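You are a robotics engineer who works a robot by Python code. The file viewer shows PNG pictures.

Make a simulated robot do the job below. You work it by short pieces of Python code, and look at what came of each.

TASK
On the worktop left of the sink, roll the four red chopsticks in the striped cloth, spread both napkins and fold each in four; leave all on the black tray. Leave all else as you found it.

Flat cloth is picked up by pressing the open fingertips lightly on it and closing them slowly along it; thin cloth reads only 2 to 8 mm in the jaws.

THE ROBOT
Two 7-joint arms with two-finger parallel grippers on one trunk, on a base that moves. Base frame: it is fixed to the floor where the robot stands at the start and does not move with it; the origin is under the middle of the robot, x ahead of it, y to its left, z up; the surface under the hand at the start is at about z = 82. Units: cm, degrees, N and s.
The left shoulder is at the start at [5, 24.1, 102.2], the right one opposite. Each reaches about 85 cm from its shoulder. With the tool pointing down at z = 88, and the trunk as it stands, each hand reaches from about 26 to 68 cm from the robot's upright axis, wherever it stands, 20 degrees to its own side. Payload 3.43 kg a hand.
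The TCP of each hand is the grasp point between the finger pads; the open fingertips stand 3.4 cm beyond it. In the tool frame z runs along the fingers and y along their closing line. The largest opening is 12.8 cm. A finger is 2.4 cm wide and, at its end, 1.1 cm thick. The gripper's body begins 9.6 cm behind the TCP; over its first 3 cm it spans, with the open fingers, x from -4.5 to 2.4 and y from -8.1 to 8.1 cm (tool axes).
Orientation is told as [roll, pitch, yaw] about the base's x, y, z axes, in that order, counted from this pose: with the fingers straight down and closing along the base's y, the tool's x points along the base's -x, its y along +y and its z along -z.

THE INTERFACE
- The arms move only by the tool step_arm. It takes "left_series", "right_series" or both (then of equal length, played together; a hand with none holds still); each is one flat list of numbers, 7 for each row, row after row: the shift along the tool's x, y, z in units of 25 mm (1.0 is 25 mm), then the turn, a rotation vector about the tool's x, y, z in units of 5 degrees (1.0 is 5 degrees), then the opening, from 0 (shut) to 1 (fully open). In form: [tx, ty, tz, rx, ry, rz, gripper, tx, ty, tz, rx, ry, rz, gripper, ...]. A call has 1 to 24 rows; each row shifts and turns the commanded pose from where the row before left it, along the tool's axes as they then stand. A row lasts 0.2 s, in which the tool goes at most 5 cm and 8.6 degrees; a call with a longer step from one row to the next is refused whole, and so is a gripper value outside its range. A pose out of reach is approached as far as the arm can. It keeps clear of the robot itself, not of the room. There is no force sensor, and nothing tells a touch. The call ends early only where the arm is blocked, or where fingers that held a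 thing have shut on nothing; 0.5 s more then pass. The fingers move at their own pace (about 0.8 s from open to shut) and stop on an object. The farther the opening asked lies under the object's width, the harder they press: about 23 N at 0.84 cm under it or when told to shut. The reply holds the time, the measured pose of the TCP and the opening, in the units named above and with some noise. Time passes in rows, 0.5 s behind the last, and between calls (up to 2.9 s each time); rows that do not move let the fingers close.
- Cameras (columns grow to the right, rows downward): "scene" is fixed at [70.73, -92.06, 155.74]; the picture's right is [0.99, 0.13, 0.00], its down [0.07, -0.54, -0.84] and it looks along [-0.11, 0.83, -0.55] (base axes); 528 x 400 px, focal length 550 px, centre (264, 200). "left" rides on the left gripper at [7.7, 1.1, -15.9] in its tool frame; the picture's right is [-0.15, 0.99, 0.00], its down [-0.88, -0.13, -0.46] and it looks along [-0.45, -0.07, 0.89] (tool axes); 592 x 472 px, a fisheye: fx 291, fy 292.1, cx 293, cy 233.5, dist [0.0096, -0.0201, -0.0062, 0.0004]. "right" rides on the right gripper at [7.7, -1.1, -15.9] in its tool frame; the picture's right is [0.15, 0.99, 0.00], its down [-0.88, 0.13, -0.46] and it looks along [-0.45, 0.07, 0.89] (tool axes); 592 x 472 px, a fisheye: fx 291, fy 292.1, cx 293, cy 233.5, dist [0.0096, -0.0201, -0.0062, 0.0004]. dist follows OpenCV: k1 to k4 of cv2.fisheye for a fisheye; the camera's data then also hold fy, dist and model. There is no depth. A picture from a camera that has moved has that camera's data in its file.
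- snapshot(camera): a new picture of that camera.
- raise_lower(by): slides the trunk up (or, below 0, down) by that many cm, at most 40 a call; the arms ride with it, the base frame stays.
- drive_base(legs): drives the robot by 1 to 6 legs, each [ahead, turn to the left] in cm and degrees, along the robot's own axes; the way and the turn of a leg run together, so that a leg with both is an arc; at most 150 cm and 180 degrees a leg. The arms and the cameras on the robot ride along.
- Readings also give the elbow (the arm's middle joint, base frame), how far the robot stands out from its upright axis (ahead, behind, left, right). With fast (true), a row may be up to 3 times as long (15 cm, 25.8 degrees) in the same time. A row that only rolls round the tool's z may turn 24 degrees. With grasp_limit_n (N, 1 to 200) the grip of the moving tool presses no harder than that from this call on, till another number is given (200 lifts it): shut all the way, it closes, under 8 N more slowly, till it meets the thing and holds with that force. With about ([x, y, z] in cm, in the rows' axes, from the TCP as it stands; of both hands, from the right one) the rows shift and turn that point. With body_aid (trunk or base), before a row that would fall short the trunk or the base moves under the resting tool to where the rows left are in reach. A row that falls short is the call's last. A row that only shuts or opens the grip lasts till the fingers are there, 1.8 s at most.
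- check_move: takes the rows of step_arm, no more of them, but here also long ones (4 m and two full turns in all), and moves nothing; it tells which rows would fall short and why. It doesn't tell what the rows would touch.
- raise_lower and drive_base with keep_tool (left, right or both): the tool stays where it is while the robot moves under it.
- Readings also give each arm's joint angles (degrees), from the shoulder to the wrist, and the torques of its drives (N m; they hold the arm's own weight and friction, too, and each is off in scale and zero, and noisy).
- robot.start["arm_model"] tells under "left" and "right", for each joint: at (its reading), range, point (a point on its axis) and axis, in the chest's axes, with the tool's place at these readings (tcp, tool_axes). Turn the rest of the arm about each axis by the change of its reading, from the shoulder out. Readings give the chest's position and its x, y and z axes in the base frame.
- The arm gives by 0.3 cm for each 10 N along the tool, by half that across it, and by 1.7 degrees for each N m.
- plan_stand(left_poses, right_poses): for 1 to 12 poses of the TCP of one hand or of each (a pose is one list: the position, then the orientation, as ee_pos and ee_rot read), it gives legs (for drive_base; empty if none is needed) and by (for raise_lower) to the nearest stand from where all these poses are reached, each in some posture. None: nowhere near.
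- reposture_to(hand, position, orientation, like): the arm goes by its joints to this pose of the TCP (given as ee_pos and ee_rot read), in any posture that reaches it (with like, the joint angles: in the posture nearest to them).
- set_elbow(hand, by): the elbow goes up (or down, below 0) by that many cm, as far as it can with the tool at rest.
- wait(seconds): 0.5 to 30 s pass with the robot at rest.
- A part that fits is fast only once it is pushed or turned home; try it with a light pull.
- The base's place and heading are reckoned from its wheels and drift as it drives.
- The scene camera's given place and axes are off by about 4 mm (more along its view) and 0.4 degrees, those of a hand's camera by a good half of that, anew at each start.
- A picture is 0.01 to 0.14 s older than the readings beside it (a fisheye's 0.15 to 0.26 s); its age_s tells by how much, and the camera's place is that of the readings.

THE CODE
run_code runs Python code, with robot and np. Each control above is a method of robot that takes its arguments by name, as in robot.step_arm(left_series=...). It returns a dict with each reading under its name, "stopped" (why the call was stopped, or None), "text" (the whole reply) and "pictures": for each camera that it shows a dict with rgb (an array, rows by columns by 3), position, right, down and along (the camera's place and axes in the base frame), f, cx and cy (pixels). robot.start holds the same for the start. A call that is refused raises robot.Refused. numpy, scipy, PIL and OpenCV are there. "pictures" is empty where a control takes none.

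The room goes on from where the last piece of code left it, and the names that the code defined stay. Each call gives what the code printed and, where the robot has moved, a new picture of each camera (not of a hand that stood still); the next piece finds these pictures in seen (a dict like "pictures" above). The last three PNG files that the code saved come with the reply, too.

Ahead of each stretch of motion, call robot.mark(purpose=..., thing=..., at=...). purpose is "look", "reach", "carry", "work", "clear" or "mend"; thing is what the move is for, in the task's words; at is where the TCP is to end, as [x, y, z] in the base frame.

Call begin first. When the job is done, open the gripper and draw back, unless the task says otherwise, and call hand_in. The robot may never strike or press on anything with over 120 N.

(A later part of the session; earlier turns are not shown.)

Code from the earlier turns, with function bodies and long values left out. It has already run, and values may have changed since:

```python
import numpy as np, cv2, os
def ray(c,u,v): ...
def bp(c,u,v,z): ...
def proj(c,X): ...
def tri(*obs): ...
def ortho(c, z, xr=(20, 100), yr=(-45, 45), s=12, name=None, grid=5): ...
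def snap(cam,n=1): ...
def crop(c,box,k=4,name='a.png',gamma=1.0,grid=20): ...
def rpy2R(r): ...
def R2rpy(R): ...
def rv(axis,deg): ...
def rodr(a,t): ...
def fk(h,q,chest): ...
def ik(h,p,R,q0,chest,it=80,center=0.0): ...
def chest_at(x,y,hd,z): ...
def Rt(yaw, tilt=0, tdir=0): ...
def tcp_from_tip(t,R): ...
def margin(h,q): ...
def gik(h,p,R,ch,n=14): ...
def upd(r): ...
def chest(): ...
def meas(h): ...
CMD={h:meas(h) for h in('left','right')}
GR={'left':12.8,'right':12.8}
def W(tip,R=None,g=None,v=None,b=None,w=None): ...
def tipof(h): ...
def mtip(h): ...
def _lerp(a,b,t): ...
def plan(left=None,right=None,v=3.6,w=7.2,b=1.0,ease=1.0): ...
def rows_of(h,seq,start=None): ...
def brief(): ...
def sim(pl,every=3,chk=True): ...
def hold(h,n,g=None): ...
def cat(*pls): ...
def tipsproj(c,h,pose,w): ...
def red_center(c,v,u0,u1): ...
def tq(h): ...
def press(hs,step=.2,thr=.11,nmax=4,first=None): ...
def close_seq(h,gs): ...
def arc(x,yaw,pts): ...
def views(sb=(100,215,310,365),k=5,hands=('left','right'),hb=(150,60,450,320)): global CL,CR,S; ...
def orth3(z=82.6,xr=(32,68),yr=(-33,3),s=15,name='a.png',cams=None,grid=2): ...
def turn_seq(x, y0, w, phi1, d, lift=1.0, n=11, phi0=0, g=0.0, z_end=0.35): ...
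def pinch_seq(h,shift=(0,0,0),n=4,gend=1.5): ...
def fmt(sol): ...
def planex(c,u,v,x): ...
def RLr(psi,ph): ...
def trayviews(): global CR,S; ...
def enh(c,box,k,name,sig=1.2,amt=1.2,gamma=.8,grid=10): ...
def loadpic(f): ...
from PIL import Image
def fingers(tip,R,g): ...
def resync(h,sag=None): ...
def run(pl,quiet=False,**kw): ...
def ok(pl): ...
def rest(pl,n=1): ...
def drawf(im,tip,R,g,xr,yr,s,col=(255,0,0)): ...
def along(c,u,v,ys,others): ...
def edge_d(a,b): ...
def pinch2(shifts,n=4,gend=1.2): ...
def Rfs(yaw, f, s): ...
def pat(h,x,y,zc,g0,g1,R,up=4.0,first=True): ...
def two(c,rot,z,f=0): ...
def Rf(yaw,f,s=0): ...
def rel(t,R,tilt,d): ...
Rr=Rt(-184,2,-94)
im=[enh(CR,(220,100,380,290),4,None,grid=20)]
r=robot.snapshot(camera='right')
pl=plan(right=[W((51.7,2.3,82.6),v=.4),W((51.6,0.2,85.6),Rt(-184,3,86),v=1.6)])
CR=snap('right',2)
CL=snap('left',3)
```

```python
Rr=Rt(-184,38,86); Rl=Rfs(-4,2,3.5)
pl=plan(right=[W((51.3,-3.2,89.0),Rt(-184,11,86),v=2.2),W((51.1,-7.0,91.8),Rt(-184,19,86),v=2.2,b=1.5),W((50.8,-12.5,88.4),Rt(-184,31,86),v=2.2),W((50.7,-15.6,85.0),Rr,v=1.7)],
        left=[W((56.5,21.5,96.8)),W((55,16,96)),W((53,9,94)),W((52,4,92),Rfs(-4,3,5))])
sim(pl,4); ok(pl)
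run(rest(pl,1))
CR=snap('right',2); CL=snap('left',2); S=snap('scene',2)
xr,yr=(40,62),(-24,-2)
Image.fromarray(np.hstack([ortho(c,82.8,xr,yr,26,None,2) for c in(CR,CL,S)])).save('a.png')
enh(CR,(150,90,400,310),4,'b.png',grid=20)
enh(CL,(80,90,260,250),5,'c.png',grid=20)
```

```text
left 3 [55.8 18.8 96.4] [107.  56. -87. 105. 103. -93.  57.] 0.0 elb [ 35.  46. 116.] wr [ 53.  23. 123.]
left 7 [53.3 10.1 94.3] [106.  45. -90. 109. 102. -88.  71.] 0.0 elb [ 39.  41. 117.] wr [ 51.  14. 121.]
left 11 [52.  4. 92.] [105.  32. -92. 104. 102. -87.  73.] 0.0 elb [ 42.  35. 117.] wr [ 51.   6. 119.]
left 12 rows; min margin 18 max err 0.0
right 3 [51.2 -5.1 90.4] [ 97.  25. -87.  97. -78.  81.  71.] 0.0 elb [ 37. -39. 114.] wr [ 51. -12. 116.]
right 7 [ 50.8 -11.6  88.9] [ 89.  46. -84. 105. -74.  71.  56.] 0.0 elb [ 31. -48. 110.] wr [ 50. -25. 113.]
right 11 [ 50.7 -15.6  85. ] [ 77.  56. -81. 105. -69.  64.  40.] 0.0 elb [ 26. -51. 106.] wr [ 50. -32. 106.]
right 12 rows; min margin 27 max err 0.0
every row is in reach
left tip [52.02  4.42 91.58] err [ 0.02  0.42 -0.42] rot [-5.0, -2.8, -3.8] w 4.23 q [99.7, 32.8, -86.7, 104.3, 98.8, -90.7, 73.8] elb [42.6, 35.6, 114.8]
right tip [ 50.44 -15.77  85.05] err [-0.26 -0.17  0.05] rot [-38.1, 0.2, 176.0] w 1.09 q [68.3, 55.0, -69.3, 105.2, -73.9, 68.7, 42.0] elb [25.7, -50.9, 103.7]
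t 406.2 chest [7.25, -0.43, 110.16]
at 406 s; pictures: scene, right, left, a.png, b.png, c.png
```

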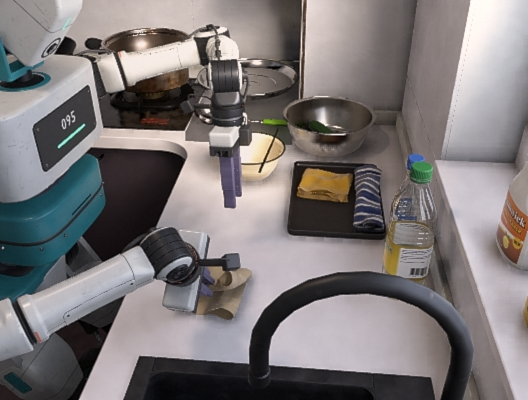

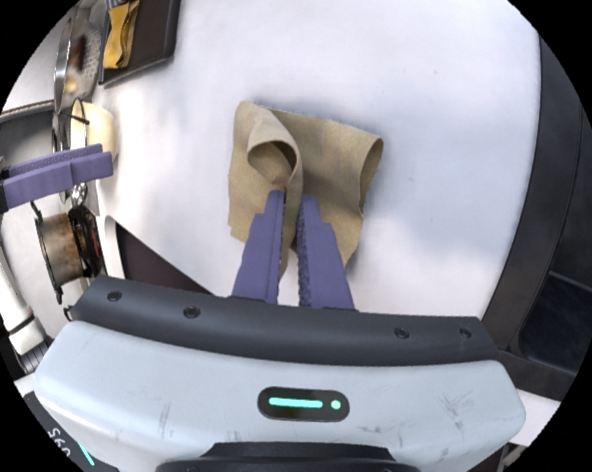

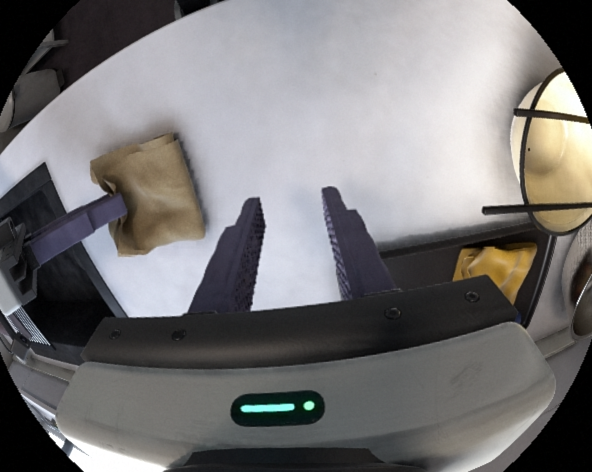

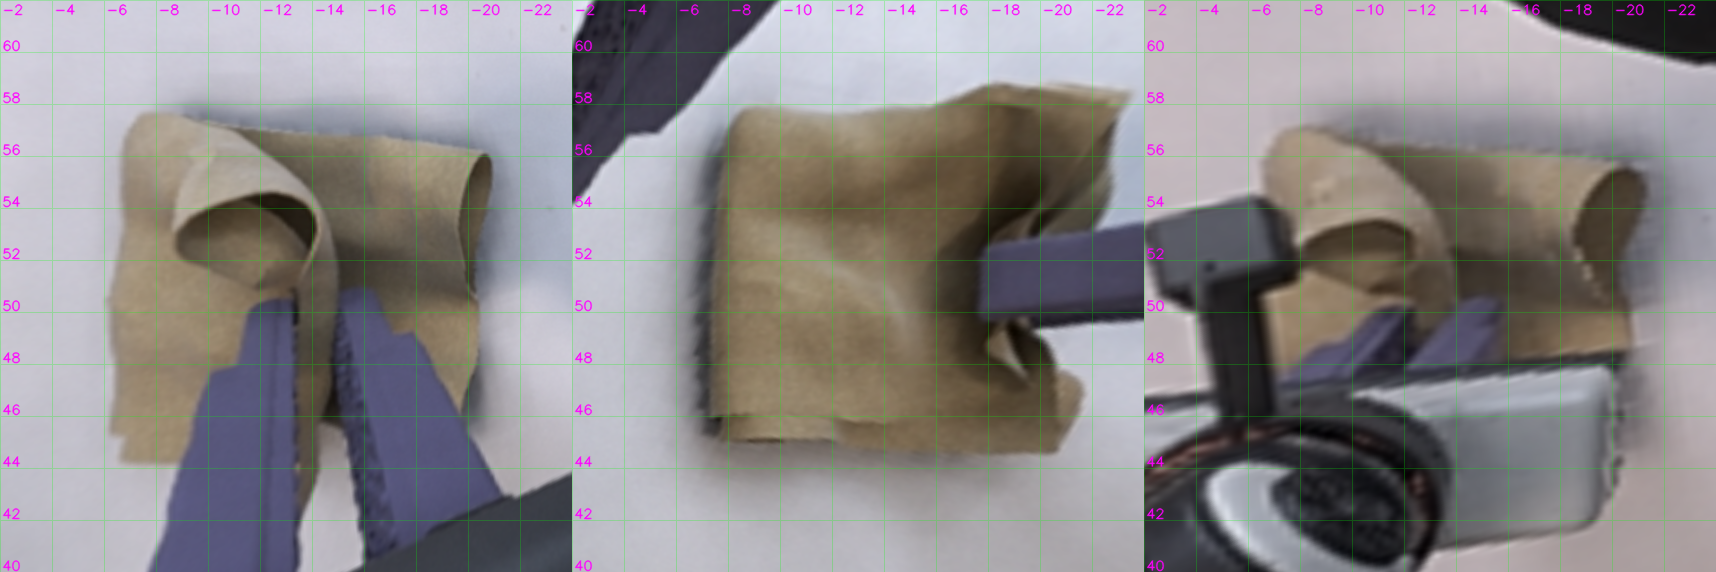

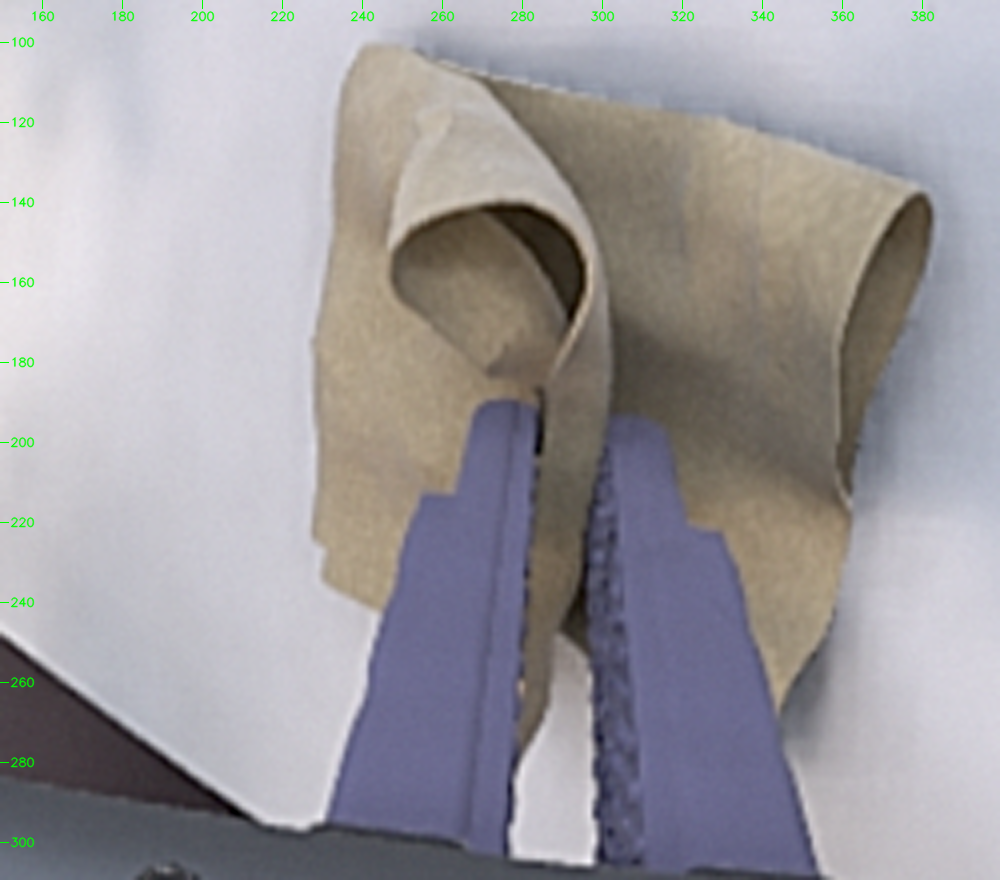

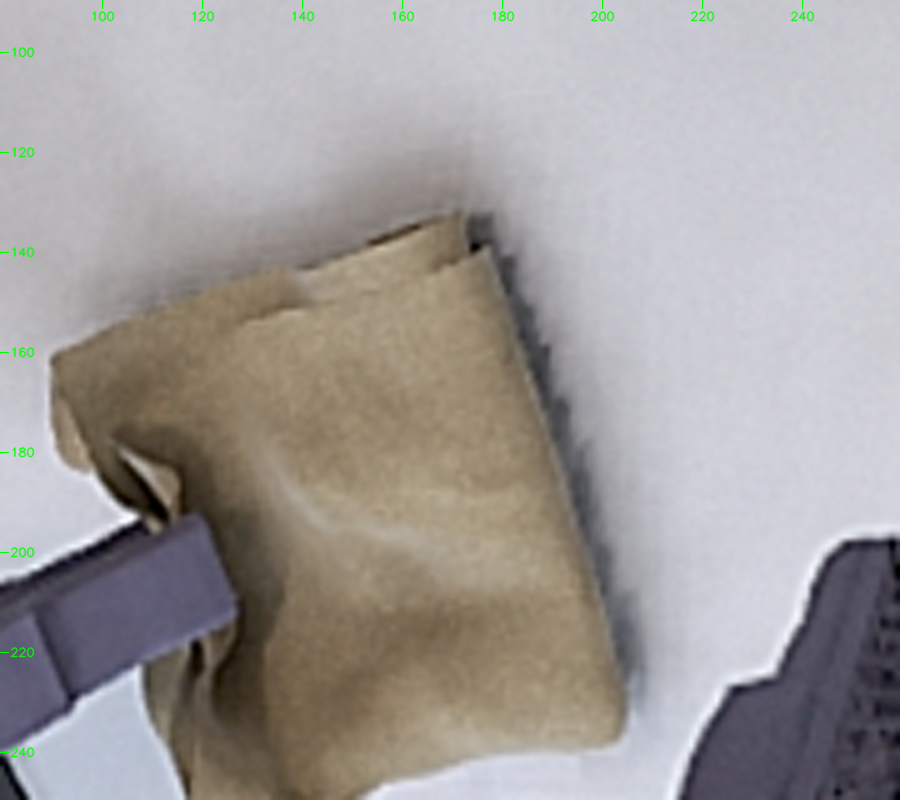

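```python
import inspect
CL=snap('left',4);CR=snap('right',4);S=snap('scene',6)
Image.fromarray(np.hstack([CL['rgb'],CR['rgb']])).resize((1776,708),Image.BICUBIC).save('a.png')
orth3(82.6,(36,66),(-30,2),18,'b.png')
u=proj(S,[51,-12,83]);print(u)
enh(S,(int(u[0]-110),int(u[1]-90),int(u[0]+90),int(u[1]+60)),6,'c.png')
brief()
```

```text
[217.53 282.79]
left tip [52.02  4.42 91.58] err [ 0.02  0.42 -0.42] rot [-5.0, -2.8, -3.8] w 4.23 q [99.7, 32.8, -86.7, 104.3, 98.8, -90.7, 73.8] elb [42.6, 35.6, 114.8]
right tip [ 50.44 -15.77  85.05] err [-0.26 -0.17  0.05] rot [-38.1, 0.2, 176.0] w 1.09 q [68.3, 55.0, -69.3, 105.2, -73.9, 68.7, 42.0] elb [25.7, -50.9, 103.7]
t 406.2 chest [7.25, -0.43, 110.16]
at 406 s; pictures: a.png, b.png, c.png
```

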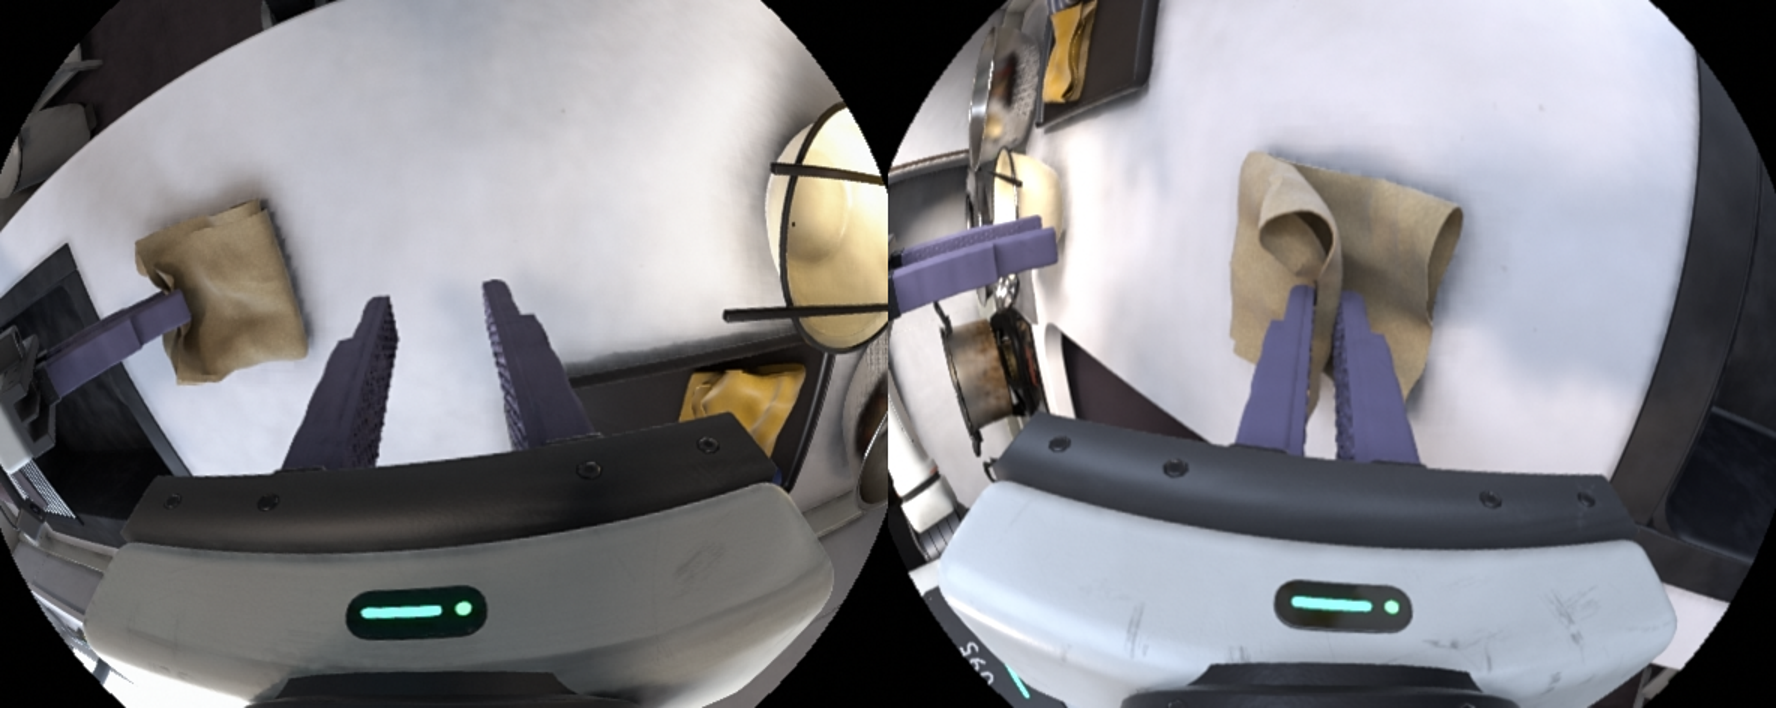

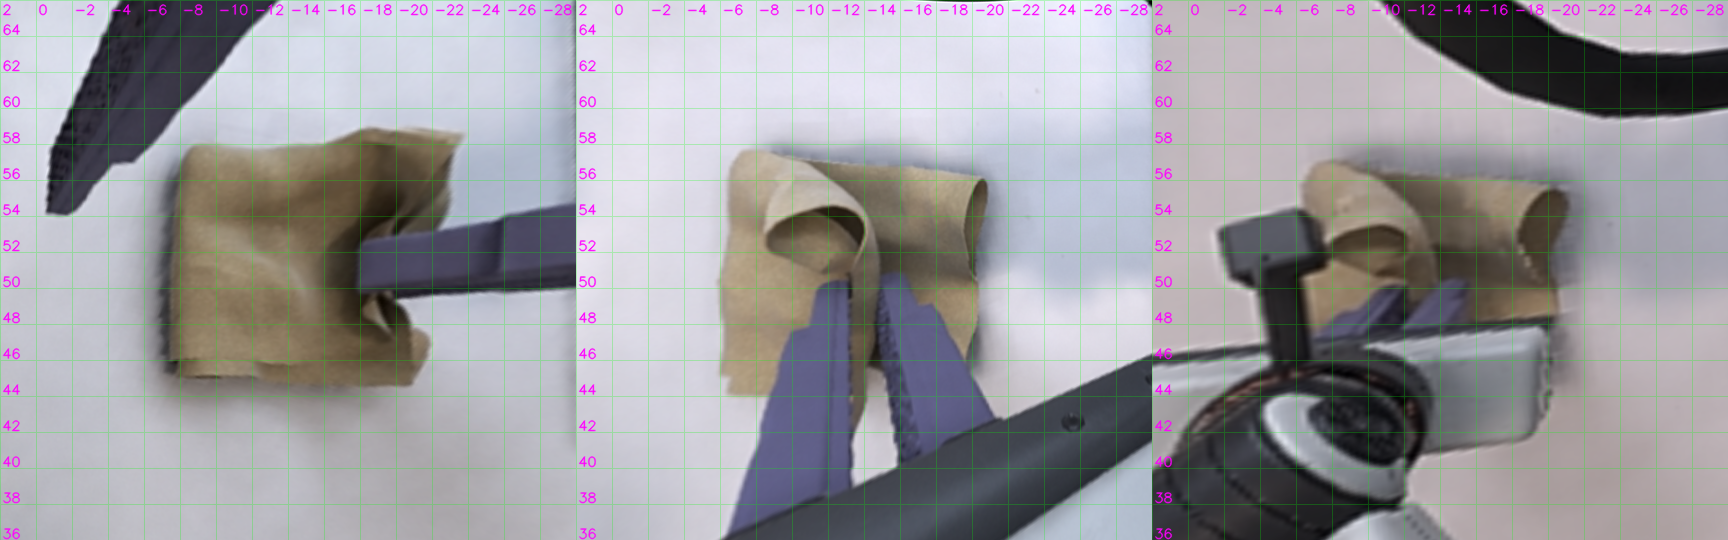

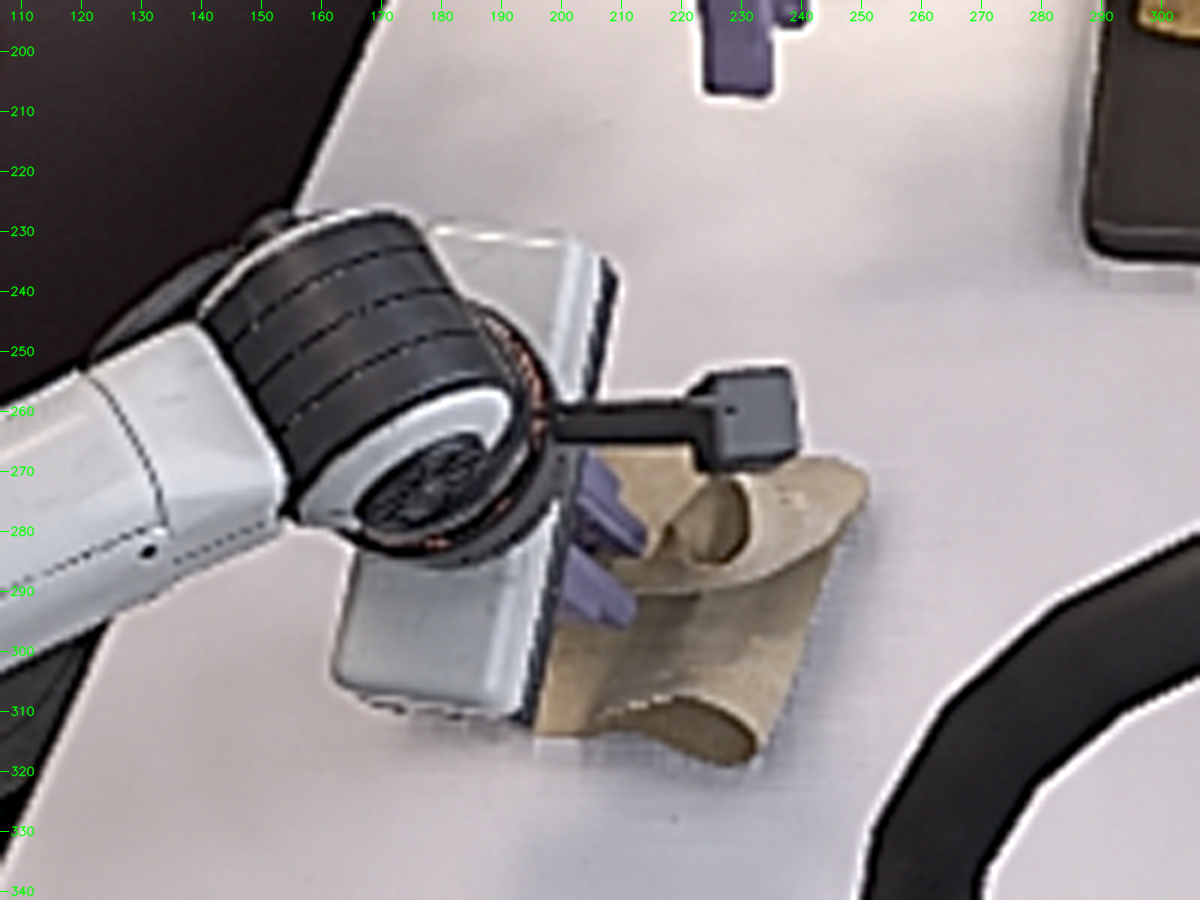

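```python
robot.mark(purpose='work',thing='beige napkin',at=tcp_from_tip(np.array([50.7,-17.0,83.9]),CMD['right'][1]).round(1).tolist())
RL=Rfs(-4,4,3)
pl=plan(left=[W((51.8,-4,90.5),RL,4.2,v=2.6),W((51.5,-9.0,88.3),RL,4.2,v=2.0)],right=[W((50.7,-16.4,84.5)),W((50.7,-17.0,83.9))])
sim(pl,every=2)
run(ok(pl))
CL=snap('left',4);CR=snap('right',4);S=snap('scene',6)
Image.fromarray(np.hstack([CL['rgb'],CR['rgb']])).resize((1776,708),Image.BICUBIC).save('a.png')
orth3(82.6,(36,66),(-30,2),18,'b.png')
```

```text
left 1 [51.9  0.3 91.3] [102.  25. -90. 100.  99. -88.  77.] 0.0 elb [ 44.  32. 116.] wr [ 50.   2. 118.]
left 3 [51.8 -4.4 90.2] [102.  16. -92.  94.  99. -86.  80.] 0.0 elb [ 45.  27. 117.] wr [ 50.  -3. 117.]
left 5 [51.6 -8.1 88.7] [101.   9. -94.  89.  98. -85.  81.] 0.0 elb [ 45.  23. 116.] wr [ 50.  -7. 116.]
left 6 [51.5 -9.  88.3] [101.   8. -94.  88.  97. -85.  81.] 0.0 elb [ 45.  22. 116.] wr [ 50.  -7. 115.]
left 7 rows; min margin 25 max err 0.0
right 1 [ 50.7 -16.   84.8] [ 69.  55. -70. 104. -73.  69.  41.] 0.0 elb [ 26. -51. 104.] wr [ 50. -33. 106.]
right 3 [ 50.7 -16.5  84.4] [ 69.  55. -71. 104. -73.  68.  40.] 0.0 elb [ 26. -51. 104.] wr [ 50. -33. 106.]
right 5 [ 50.7 -16.9  84. ] [ 69.  56. -71. 104. -73.  68.  39.] 0.0 elb [ 25. -51. 104.] wr [ 50. -33. 105.]
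right 6 [ 50.7 -17.   83.9] [ 69.  56. -72. 103. -72.  68.  39.] 0.0 elb [ 25. -51. 104.] wr [ 50. -34. 105.]
right 7 rows; min margin 40 max err 0.0
every row is in reach
left tip [51.53 -8.6  87.8 ] err [ 0.03  0.4  -0.5 ] rot [-3.0, -3.8, -3.9] w 4.23 q [97.1, 8.4, -90.5, 88.1, 93.7, -87.3, 81.3] elb [45.4, 22.7, 114.0]
right tip [ 50.49 -17.1   83.95] err [-0.21 -0.1   0.05] rot [-38.1, 0.2, 176.0] w 1.09 q [66.8, 56.3, -69.3, 104.1, -73.3, 68.4, 38.9] elb [24.9, -51.2, 103.5]
t 408.0 chest [7.25, -0.42, 110.21]
at 408 s; pictures: scene, right, left, a.png, b.png
```

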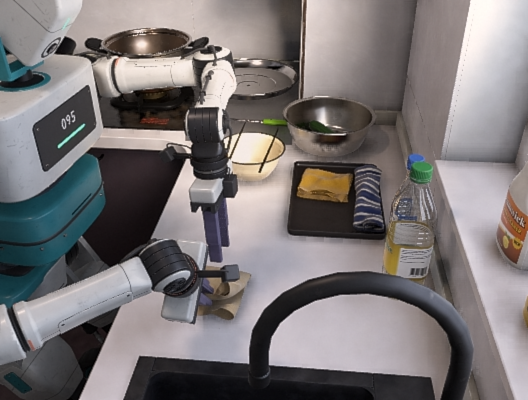

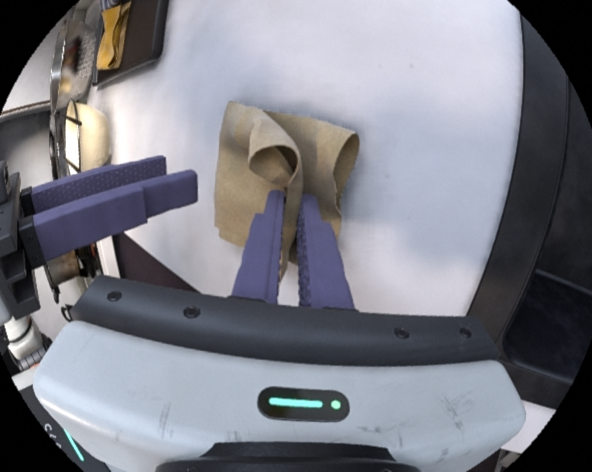

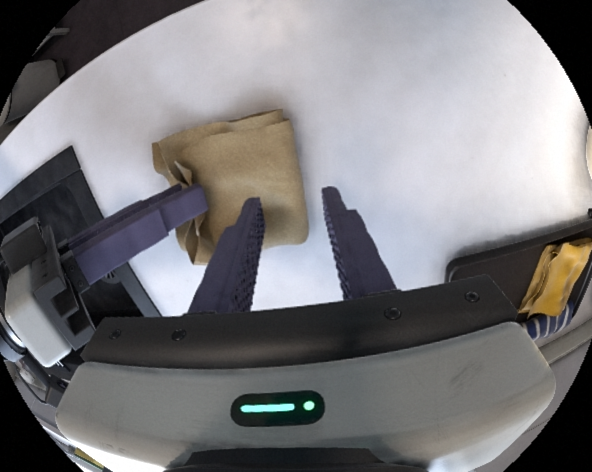

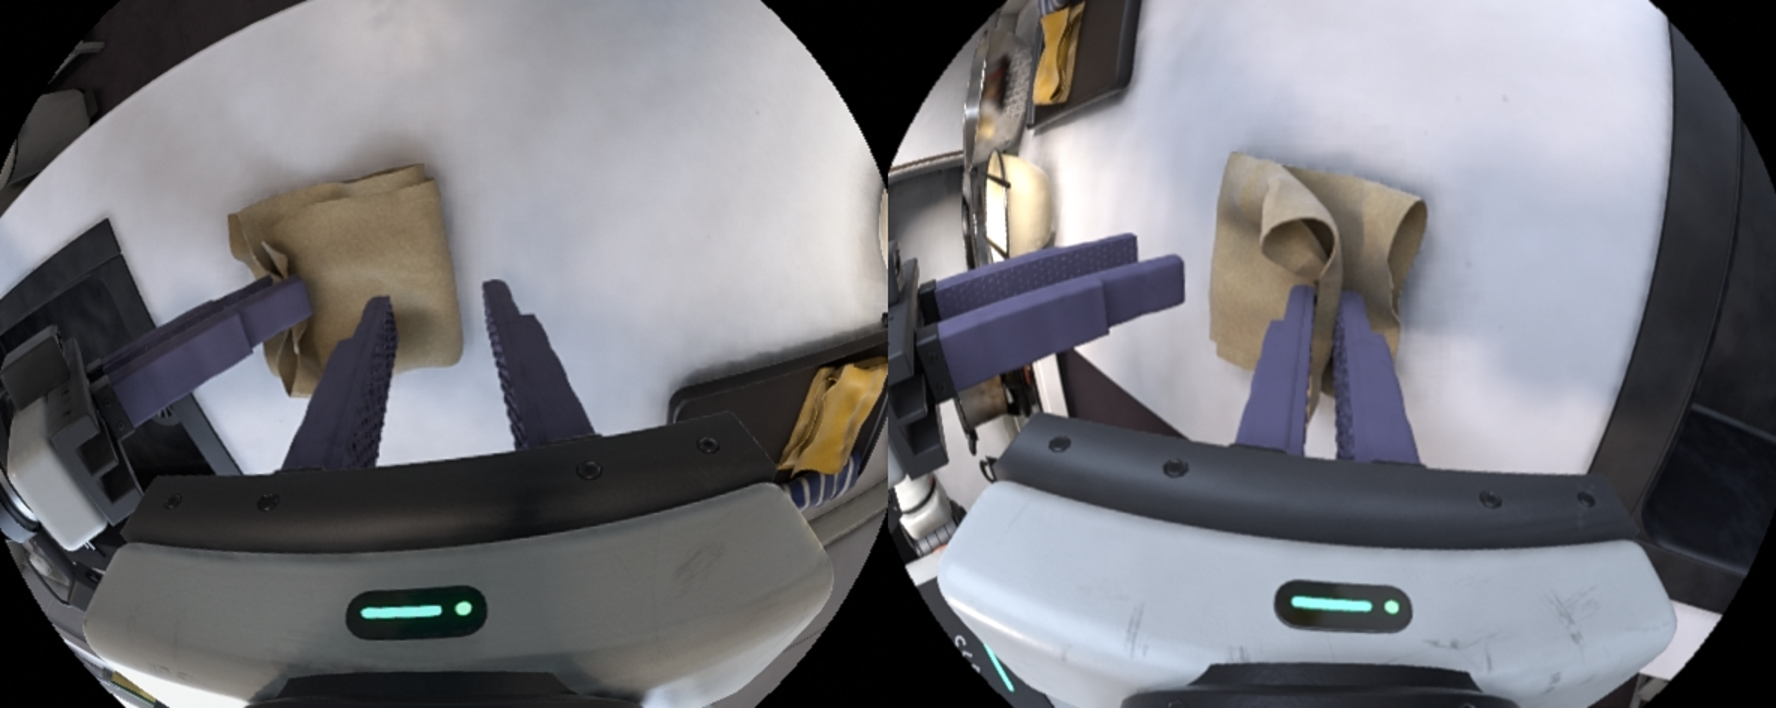

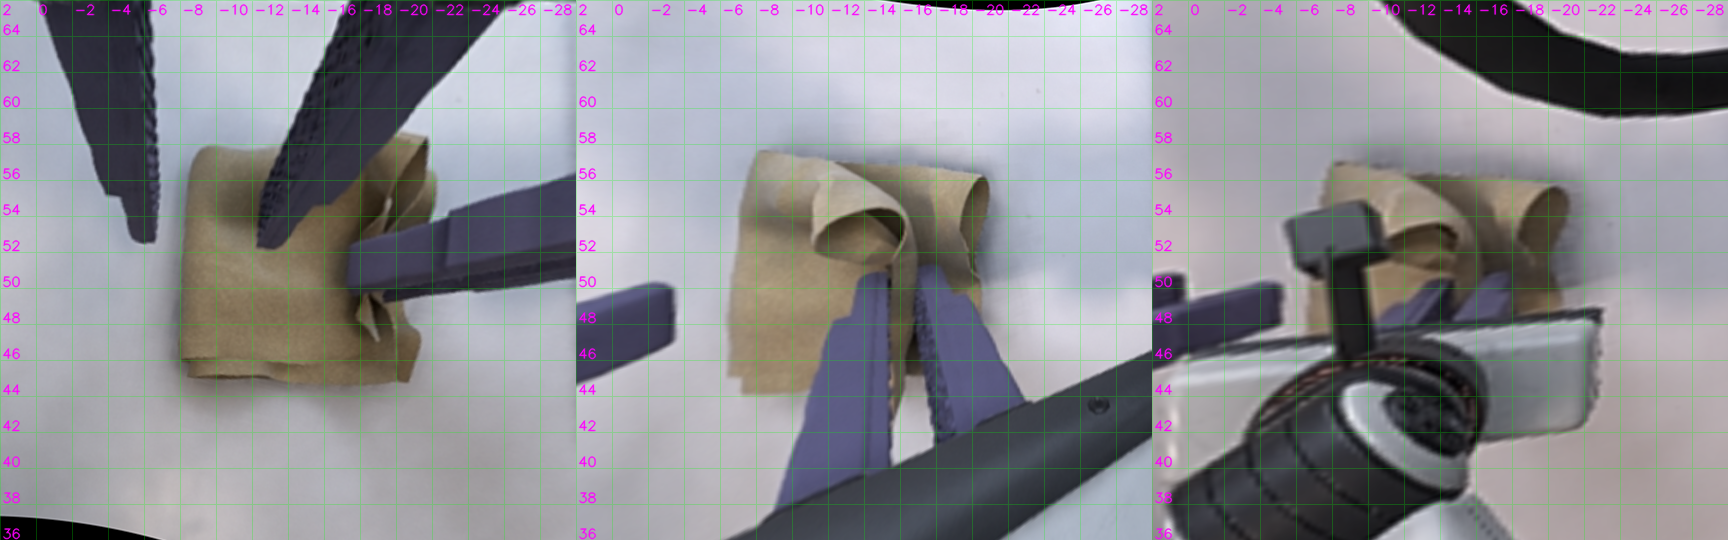

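```python
robot.mark(purpose='reach',thing='beige napkin',at=tcp_from_tip(np.array([51.5,-9.6,82.85]),RL).round(1).tolist())
RR=CMD['right'][1]
pl=plan(left=[W((51.5,-9.6,84.6),v=1.8),W((51.5,-9.6,83.4),v=1.0),W((51.5,-9.6,82.85),v=.45,b=0)],
        right=[W(None),W((50.7,-17.1,84.1),g=1.9),W((50.7,-17.3,84.45),g=2.6)])
run(ok(rest(pl,1)))
robot.mark(purpose='clear',thing='beige napkin',at=tcp_from_tip(np.array([49.5,-25.5,90.]),Rt(-184,32,86)).round(1).tolist())
pl=plan(right=[W((50.7,-22.3,84.4),Rt(-184,30,86),v=1.3),W((50.4,-24.3,86.2),v=2.0),W((49.5,-25.5,90),Rt(-184,32,86),v=2.6)])
run(ok(pl))
CL=snap('left',4);CR=snap('right',4);S=snap('scene',6)
Image.fromarray(np.hstack([CL['rgb'],CR['rgb']])).resize((1776,708),Image.BICUBIC).save('a.png')
orth3(82.6,(36,66),(-30,2),18,'b.png')
```

```text
left tip [51.52 -9.14 82.43] err [ 0.02  0.46 -0.42] rot [-3.1, -3.8, -3.9] w 4.23 q [92.8, 7.5, -94.9, 87.8, 89.6, -82.0, 82.0] elb [45.6, 22.1, 111.5]
right tip [ 50.48 -17.4   84.53] err [-0.22 -0.1   0.08] rot [-38.0, 0.2, 176.0] w 2.58 q [67.3, 56.7, -68.9, 104.2, -72.8, 69.1, 38.9] elb [24.8, -51.4, 103.7]
t 409.5 chest [7.25, -0.42, 110.22]
left tip [51.51 -9.13 82.44] err [ 0.01  0.47 -0.41] rot [-3.1, -3.8, -3.9] w 4.23 q [92.8, 7.5, -94.9, 87.8, 89.6, -82.0, 82.0] elb [45.6, 22.1, 111.5]
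right tip [ 49.27 -25.67  90.1 ] err [-0.23 -0.17  0.1 ] rot [-32.0, 0.2, 176.0] w 2.58 q [74.2, 64.2, -64.9, 102.6, -68.5, 82.9, 36.0] elb [22.0, -53.3, 106.9]
t 411.7 chest [7.25, -0.42, 110.22]
at 412 s; pictures: scene, right, left, a.png, b.png
```

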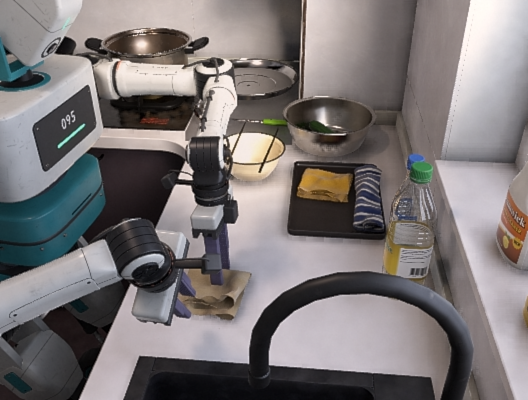

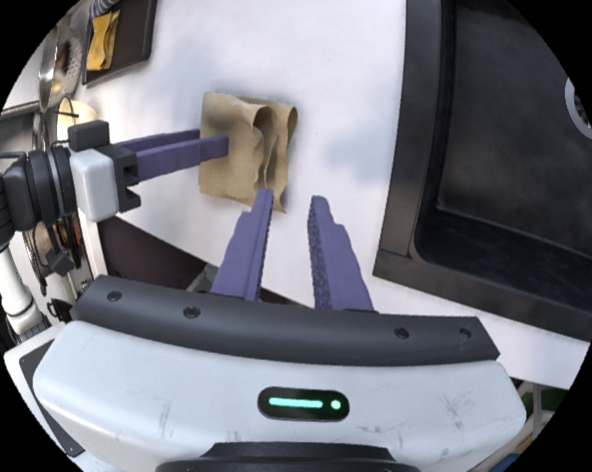

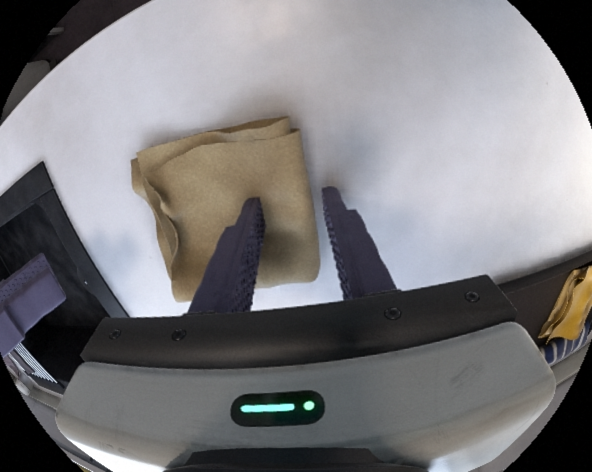

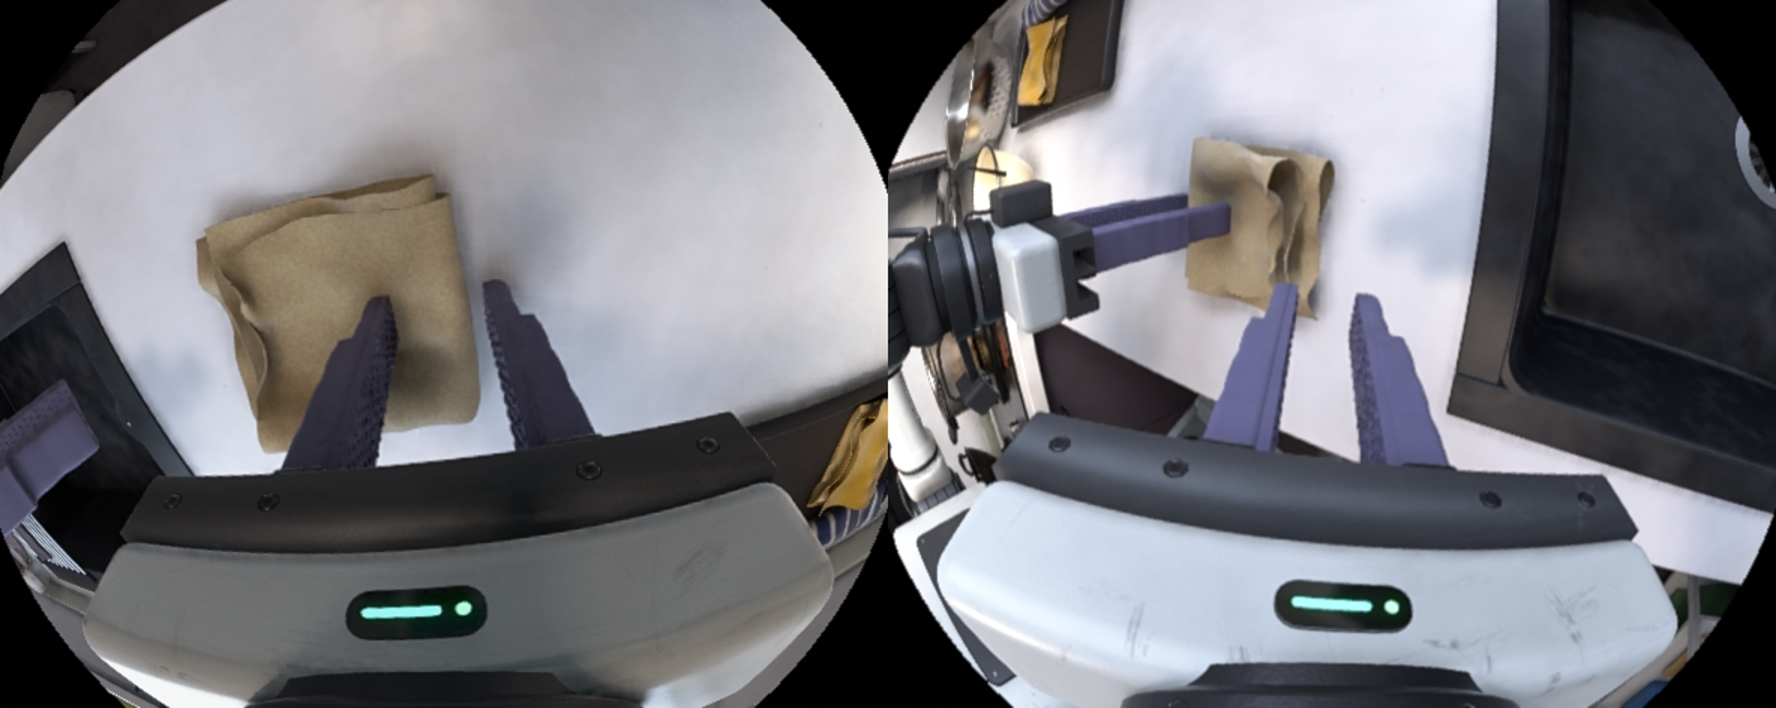

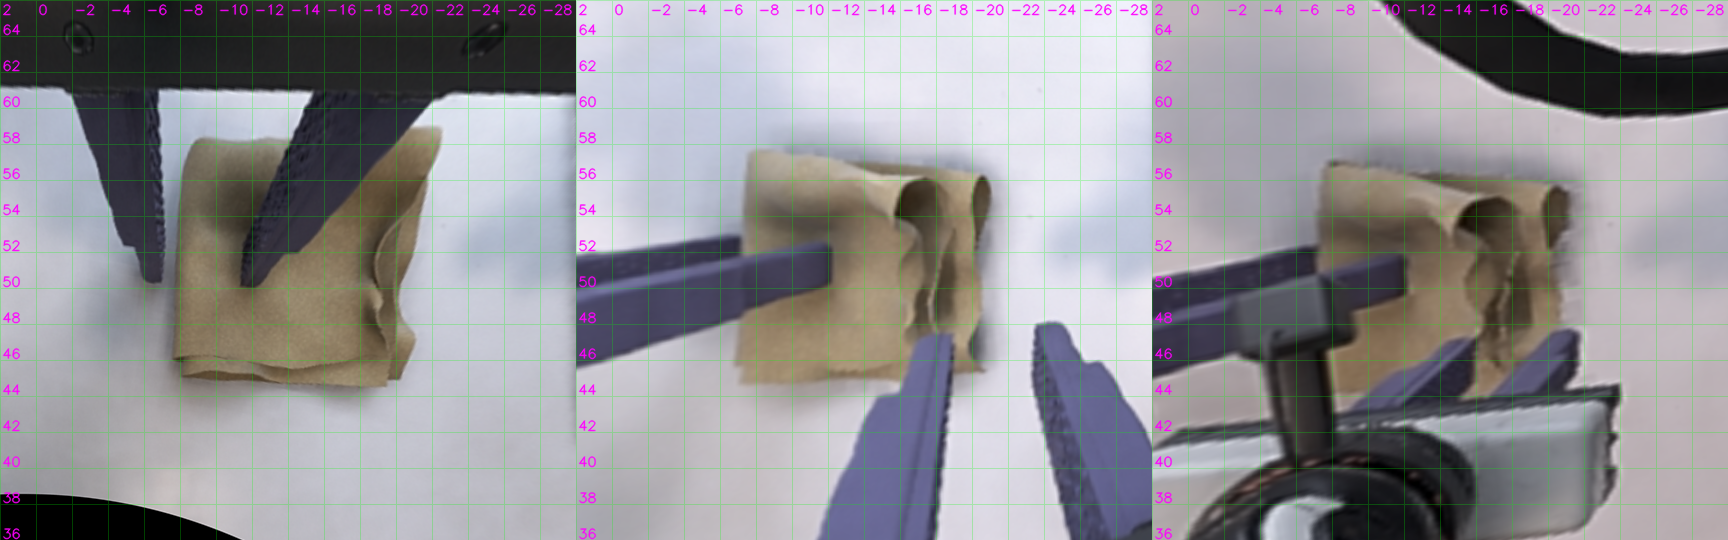

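```python
CL=snap('left',8);CR=snap('right',8);S=snap('scene',8)
enh(CR,(185,80,315,225),7,'a.png')
enh(CL,(120,105,345,310),5,'b.png')
enh(S,(175,255,265,330),11,'c.png')
```

```text
at 412 s; pictures: a.png, b.png, c.png
```

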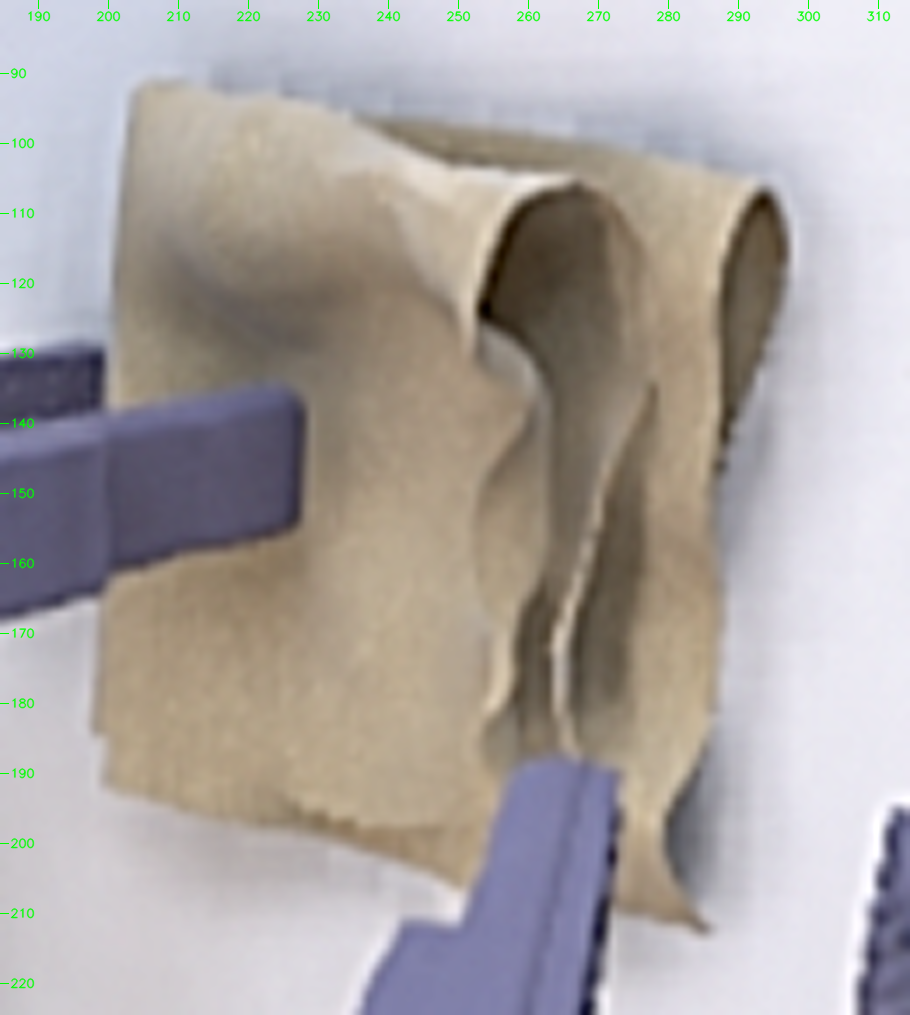

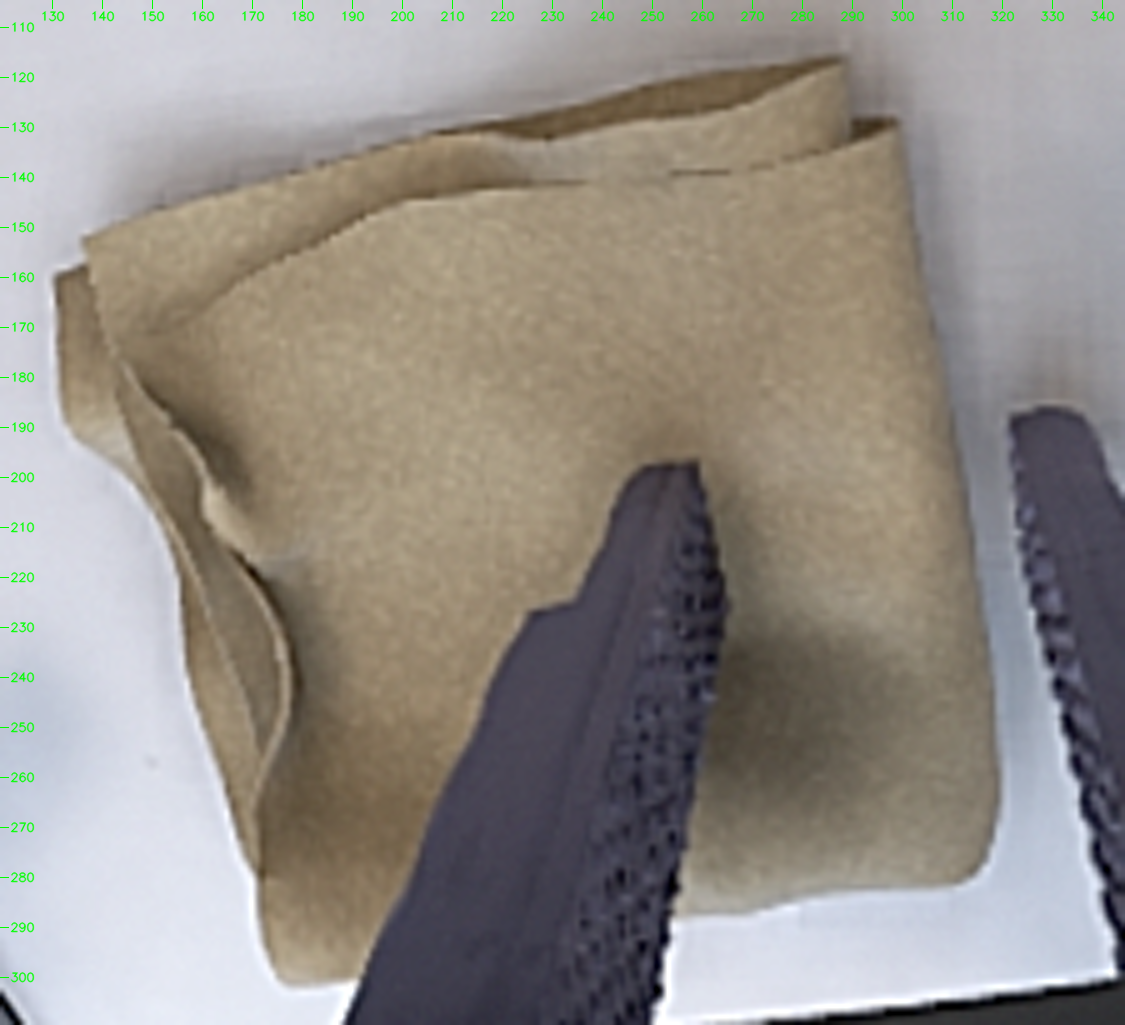

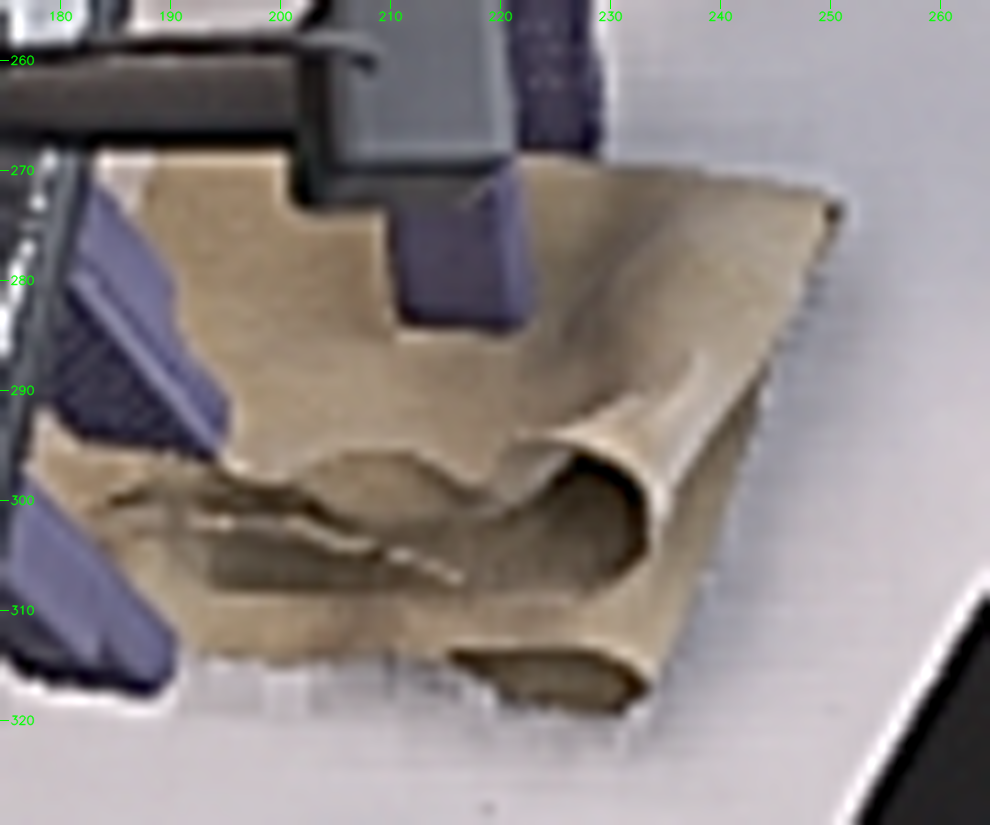

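```python
for n,o in dict(peak=[(CL,176,232),(CR,252.5,155),(S,209,296)],tube=[(CR,254,117),(S,227,294.5)],tube2=[(CR,266,106),(S,234,302)],tubeL=[(CL,172,296),(CR,255,114)],
   l2=[(CL,152,205),(CR,264,172),(S,196,302)],basecorner=[(CL,130,159),(CR,286,213)],basefar=[(CR,294,106),(S,233.5,316.5)],foldfar=[(CR,204,92),(S,250.5,273),(CL,314,279)],foldnear=[(CL,288,116),(CR,199,192)]).items():
    print(n,*tri(*o))
print(bp(CL,136,152,82.6),bp(CL,145,172,82.8))
```

```text
peak [ 50.81 -17.5   84.5 ] [np.float64(0.13264760944000342), np.float64(0.36584650356604137), np.float64(0.24145935381827352)]
tube [ 55.03 -21.07  88.9 ] [np.float64(0.23503115051581336), np.float64(0.2350311505158174)]
tube2 [ 55.99 -20.18  86.33] [np.float64(0.1702784748516159), np.float64(0.17027847485162584)]
tubeL [ 55.16 -19.15  86.46] [np.float64(0.22382084001480573), np.float64(0.22382084001480218)]
l2 [ 48.77 -18.76  83.94] [np.float64(0.3698192325103977), np.float64(0.789703938422749), np.float64(0.4266100336167231)]
basecorner [ 45.03 -20.48  82.12] [np.float64(0.11382286670274691), np.float64(0.11382286670275206)]
basefar [ 56.14 -21.67  84.19] [np.float64(0.19810163295015304), np.float64(0.19810163295014122)]
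foldfar [57.33 -8.8  83.56] [np.float64(0.21641064123560969), np.float64(0.23226160343990787), np.float64(0.048834118097815654)]
foldnear [45.02 -8.   83.4 ] [np.float64(0.019497000602015785), np.float64(0.01949700060202657)]
[ 44.53 -19.42  82.6 ] [ 46.17 -19.16  82.8 ]
at 412 s; pictures: none, as the robot has not moved
```

```python
robot.mark(purpose='reach',thing='beige napkin',at=tcp_from_tip(np.array([51.4,-11.3,82.68]),RL).round(1).tolist())
t0=tipof('left'); g0=GR['left']; sh=np.array([-.12,-1.7,0]); t1=t0+[0,0,-.17]
L=[(t1,RL,g0)]
n=5
for i in range(1,n+1):
    g=g0+(1.2-g0)*i/n; L.append((t1+sh*(g0-g)/g0,RL,g))
L+= [(t1+sh*.9,RL,0.),(t1+sh,RL,0.),(t1+sh,RL,0.),(t1+sh,RL,0.)]
Rr=plan(right=[W((47.5,-27.5,94),g=5,v=1.3),W((43,-29,98),Rt(-184,28,86),g=8,v=1.3)])['right']
print(len(L),len(Rr))
while len(Rr)<len(L): Rr.append(Rr[-1])
while len(L)<len(Rr): L.append(L[-1])
pl={'left':L,'right':Rr}
sim(pl,every=4)
run(ok(pl))
CL=snap('left',4);CR=snap('right',4);S=snap('scene',6)
Image.fromarray(np.hstack([CL['rgb'],CR['rgb']])).resize((1776,708),Image.BICUBIC).save('a.png')
orth3(82.6,(36,66),(-30,2),18,'b.png')
enh(S,(175,245,275,335),10,'c.png')
```

```text
10 10
left 3 [ 51.4 -10.3  82.7] [ 93.   5. -94.  86.  89. -82.  82.] 0.0 elb [ 46.  21. 112.] wr [ 50.  -9. 110.]
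left 7 [ 51.4 -11.3  82.7] [ 93.   3. -94.  84.  89. -83.  82.] 0.0 elb [ 45.  20. 111.] wr [ 50. -10. 110.]
left 9 [ 51.4 -11.3  82.7] [ 93.   3. -94.  84.  89. -83.  82.] 0.0 elb [ 45.  20. 111.] wr [ 50. -10. 110.]
left 10 rows; min margin 26 max err 0.0
right 3 [ 47.7 -27.2  93.5] [ 81.  68. -68. 104. -64.  86.  36.] 0.0 elb [ 20. -54. 109.] wr [ 47. -41. 116.]
right 7 [ 44.3 -28.6  96.8] [ 89.  72. -70. 109. -60.  90.  39.] 0.0 elb [ 18. -55. 111.] wr [ 43. -42. 120.]
right 9 [ 43. -29.  98.] [ 93.  74. -71. 110. -59.  92.  41.] 0.0 elb [ 17. -55. 111.] wr [ 42. -42. 122.]
right 10 rows; min margin 23 max err 0.0
every row is in reach
left tip [ 51.4  -10.84  82.34] err [ 0.02  0.46 -0.34] rot [-3.0, -3.7, -3.9] w 1.07 q [92.3, 4.2, -94.6, 84.5, 89.6, -82.3, 81.9] elb [45.5, 20.4, 111.3]
right tip [ 42.75 -29.09  98.07] err [-0.25 -0.09  0.07] rot [-28.2, -0.1, 176.0] w 7.97 q [82.1, 73.0, -58.4, 110.6, -61.0, 95.2, 42.3] elb [17.7, -55.0, 109.8]
t 414.1 chest [7.24, -0.42, 110.22]
at 414 s; pictures: scene, right, left, a.png, b.png, c.png
```

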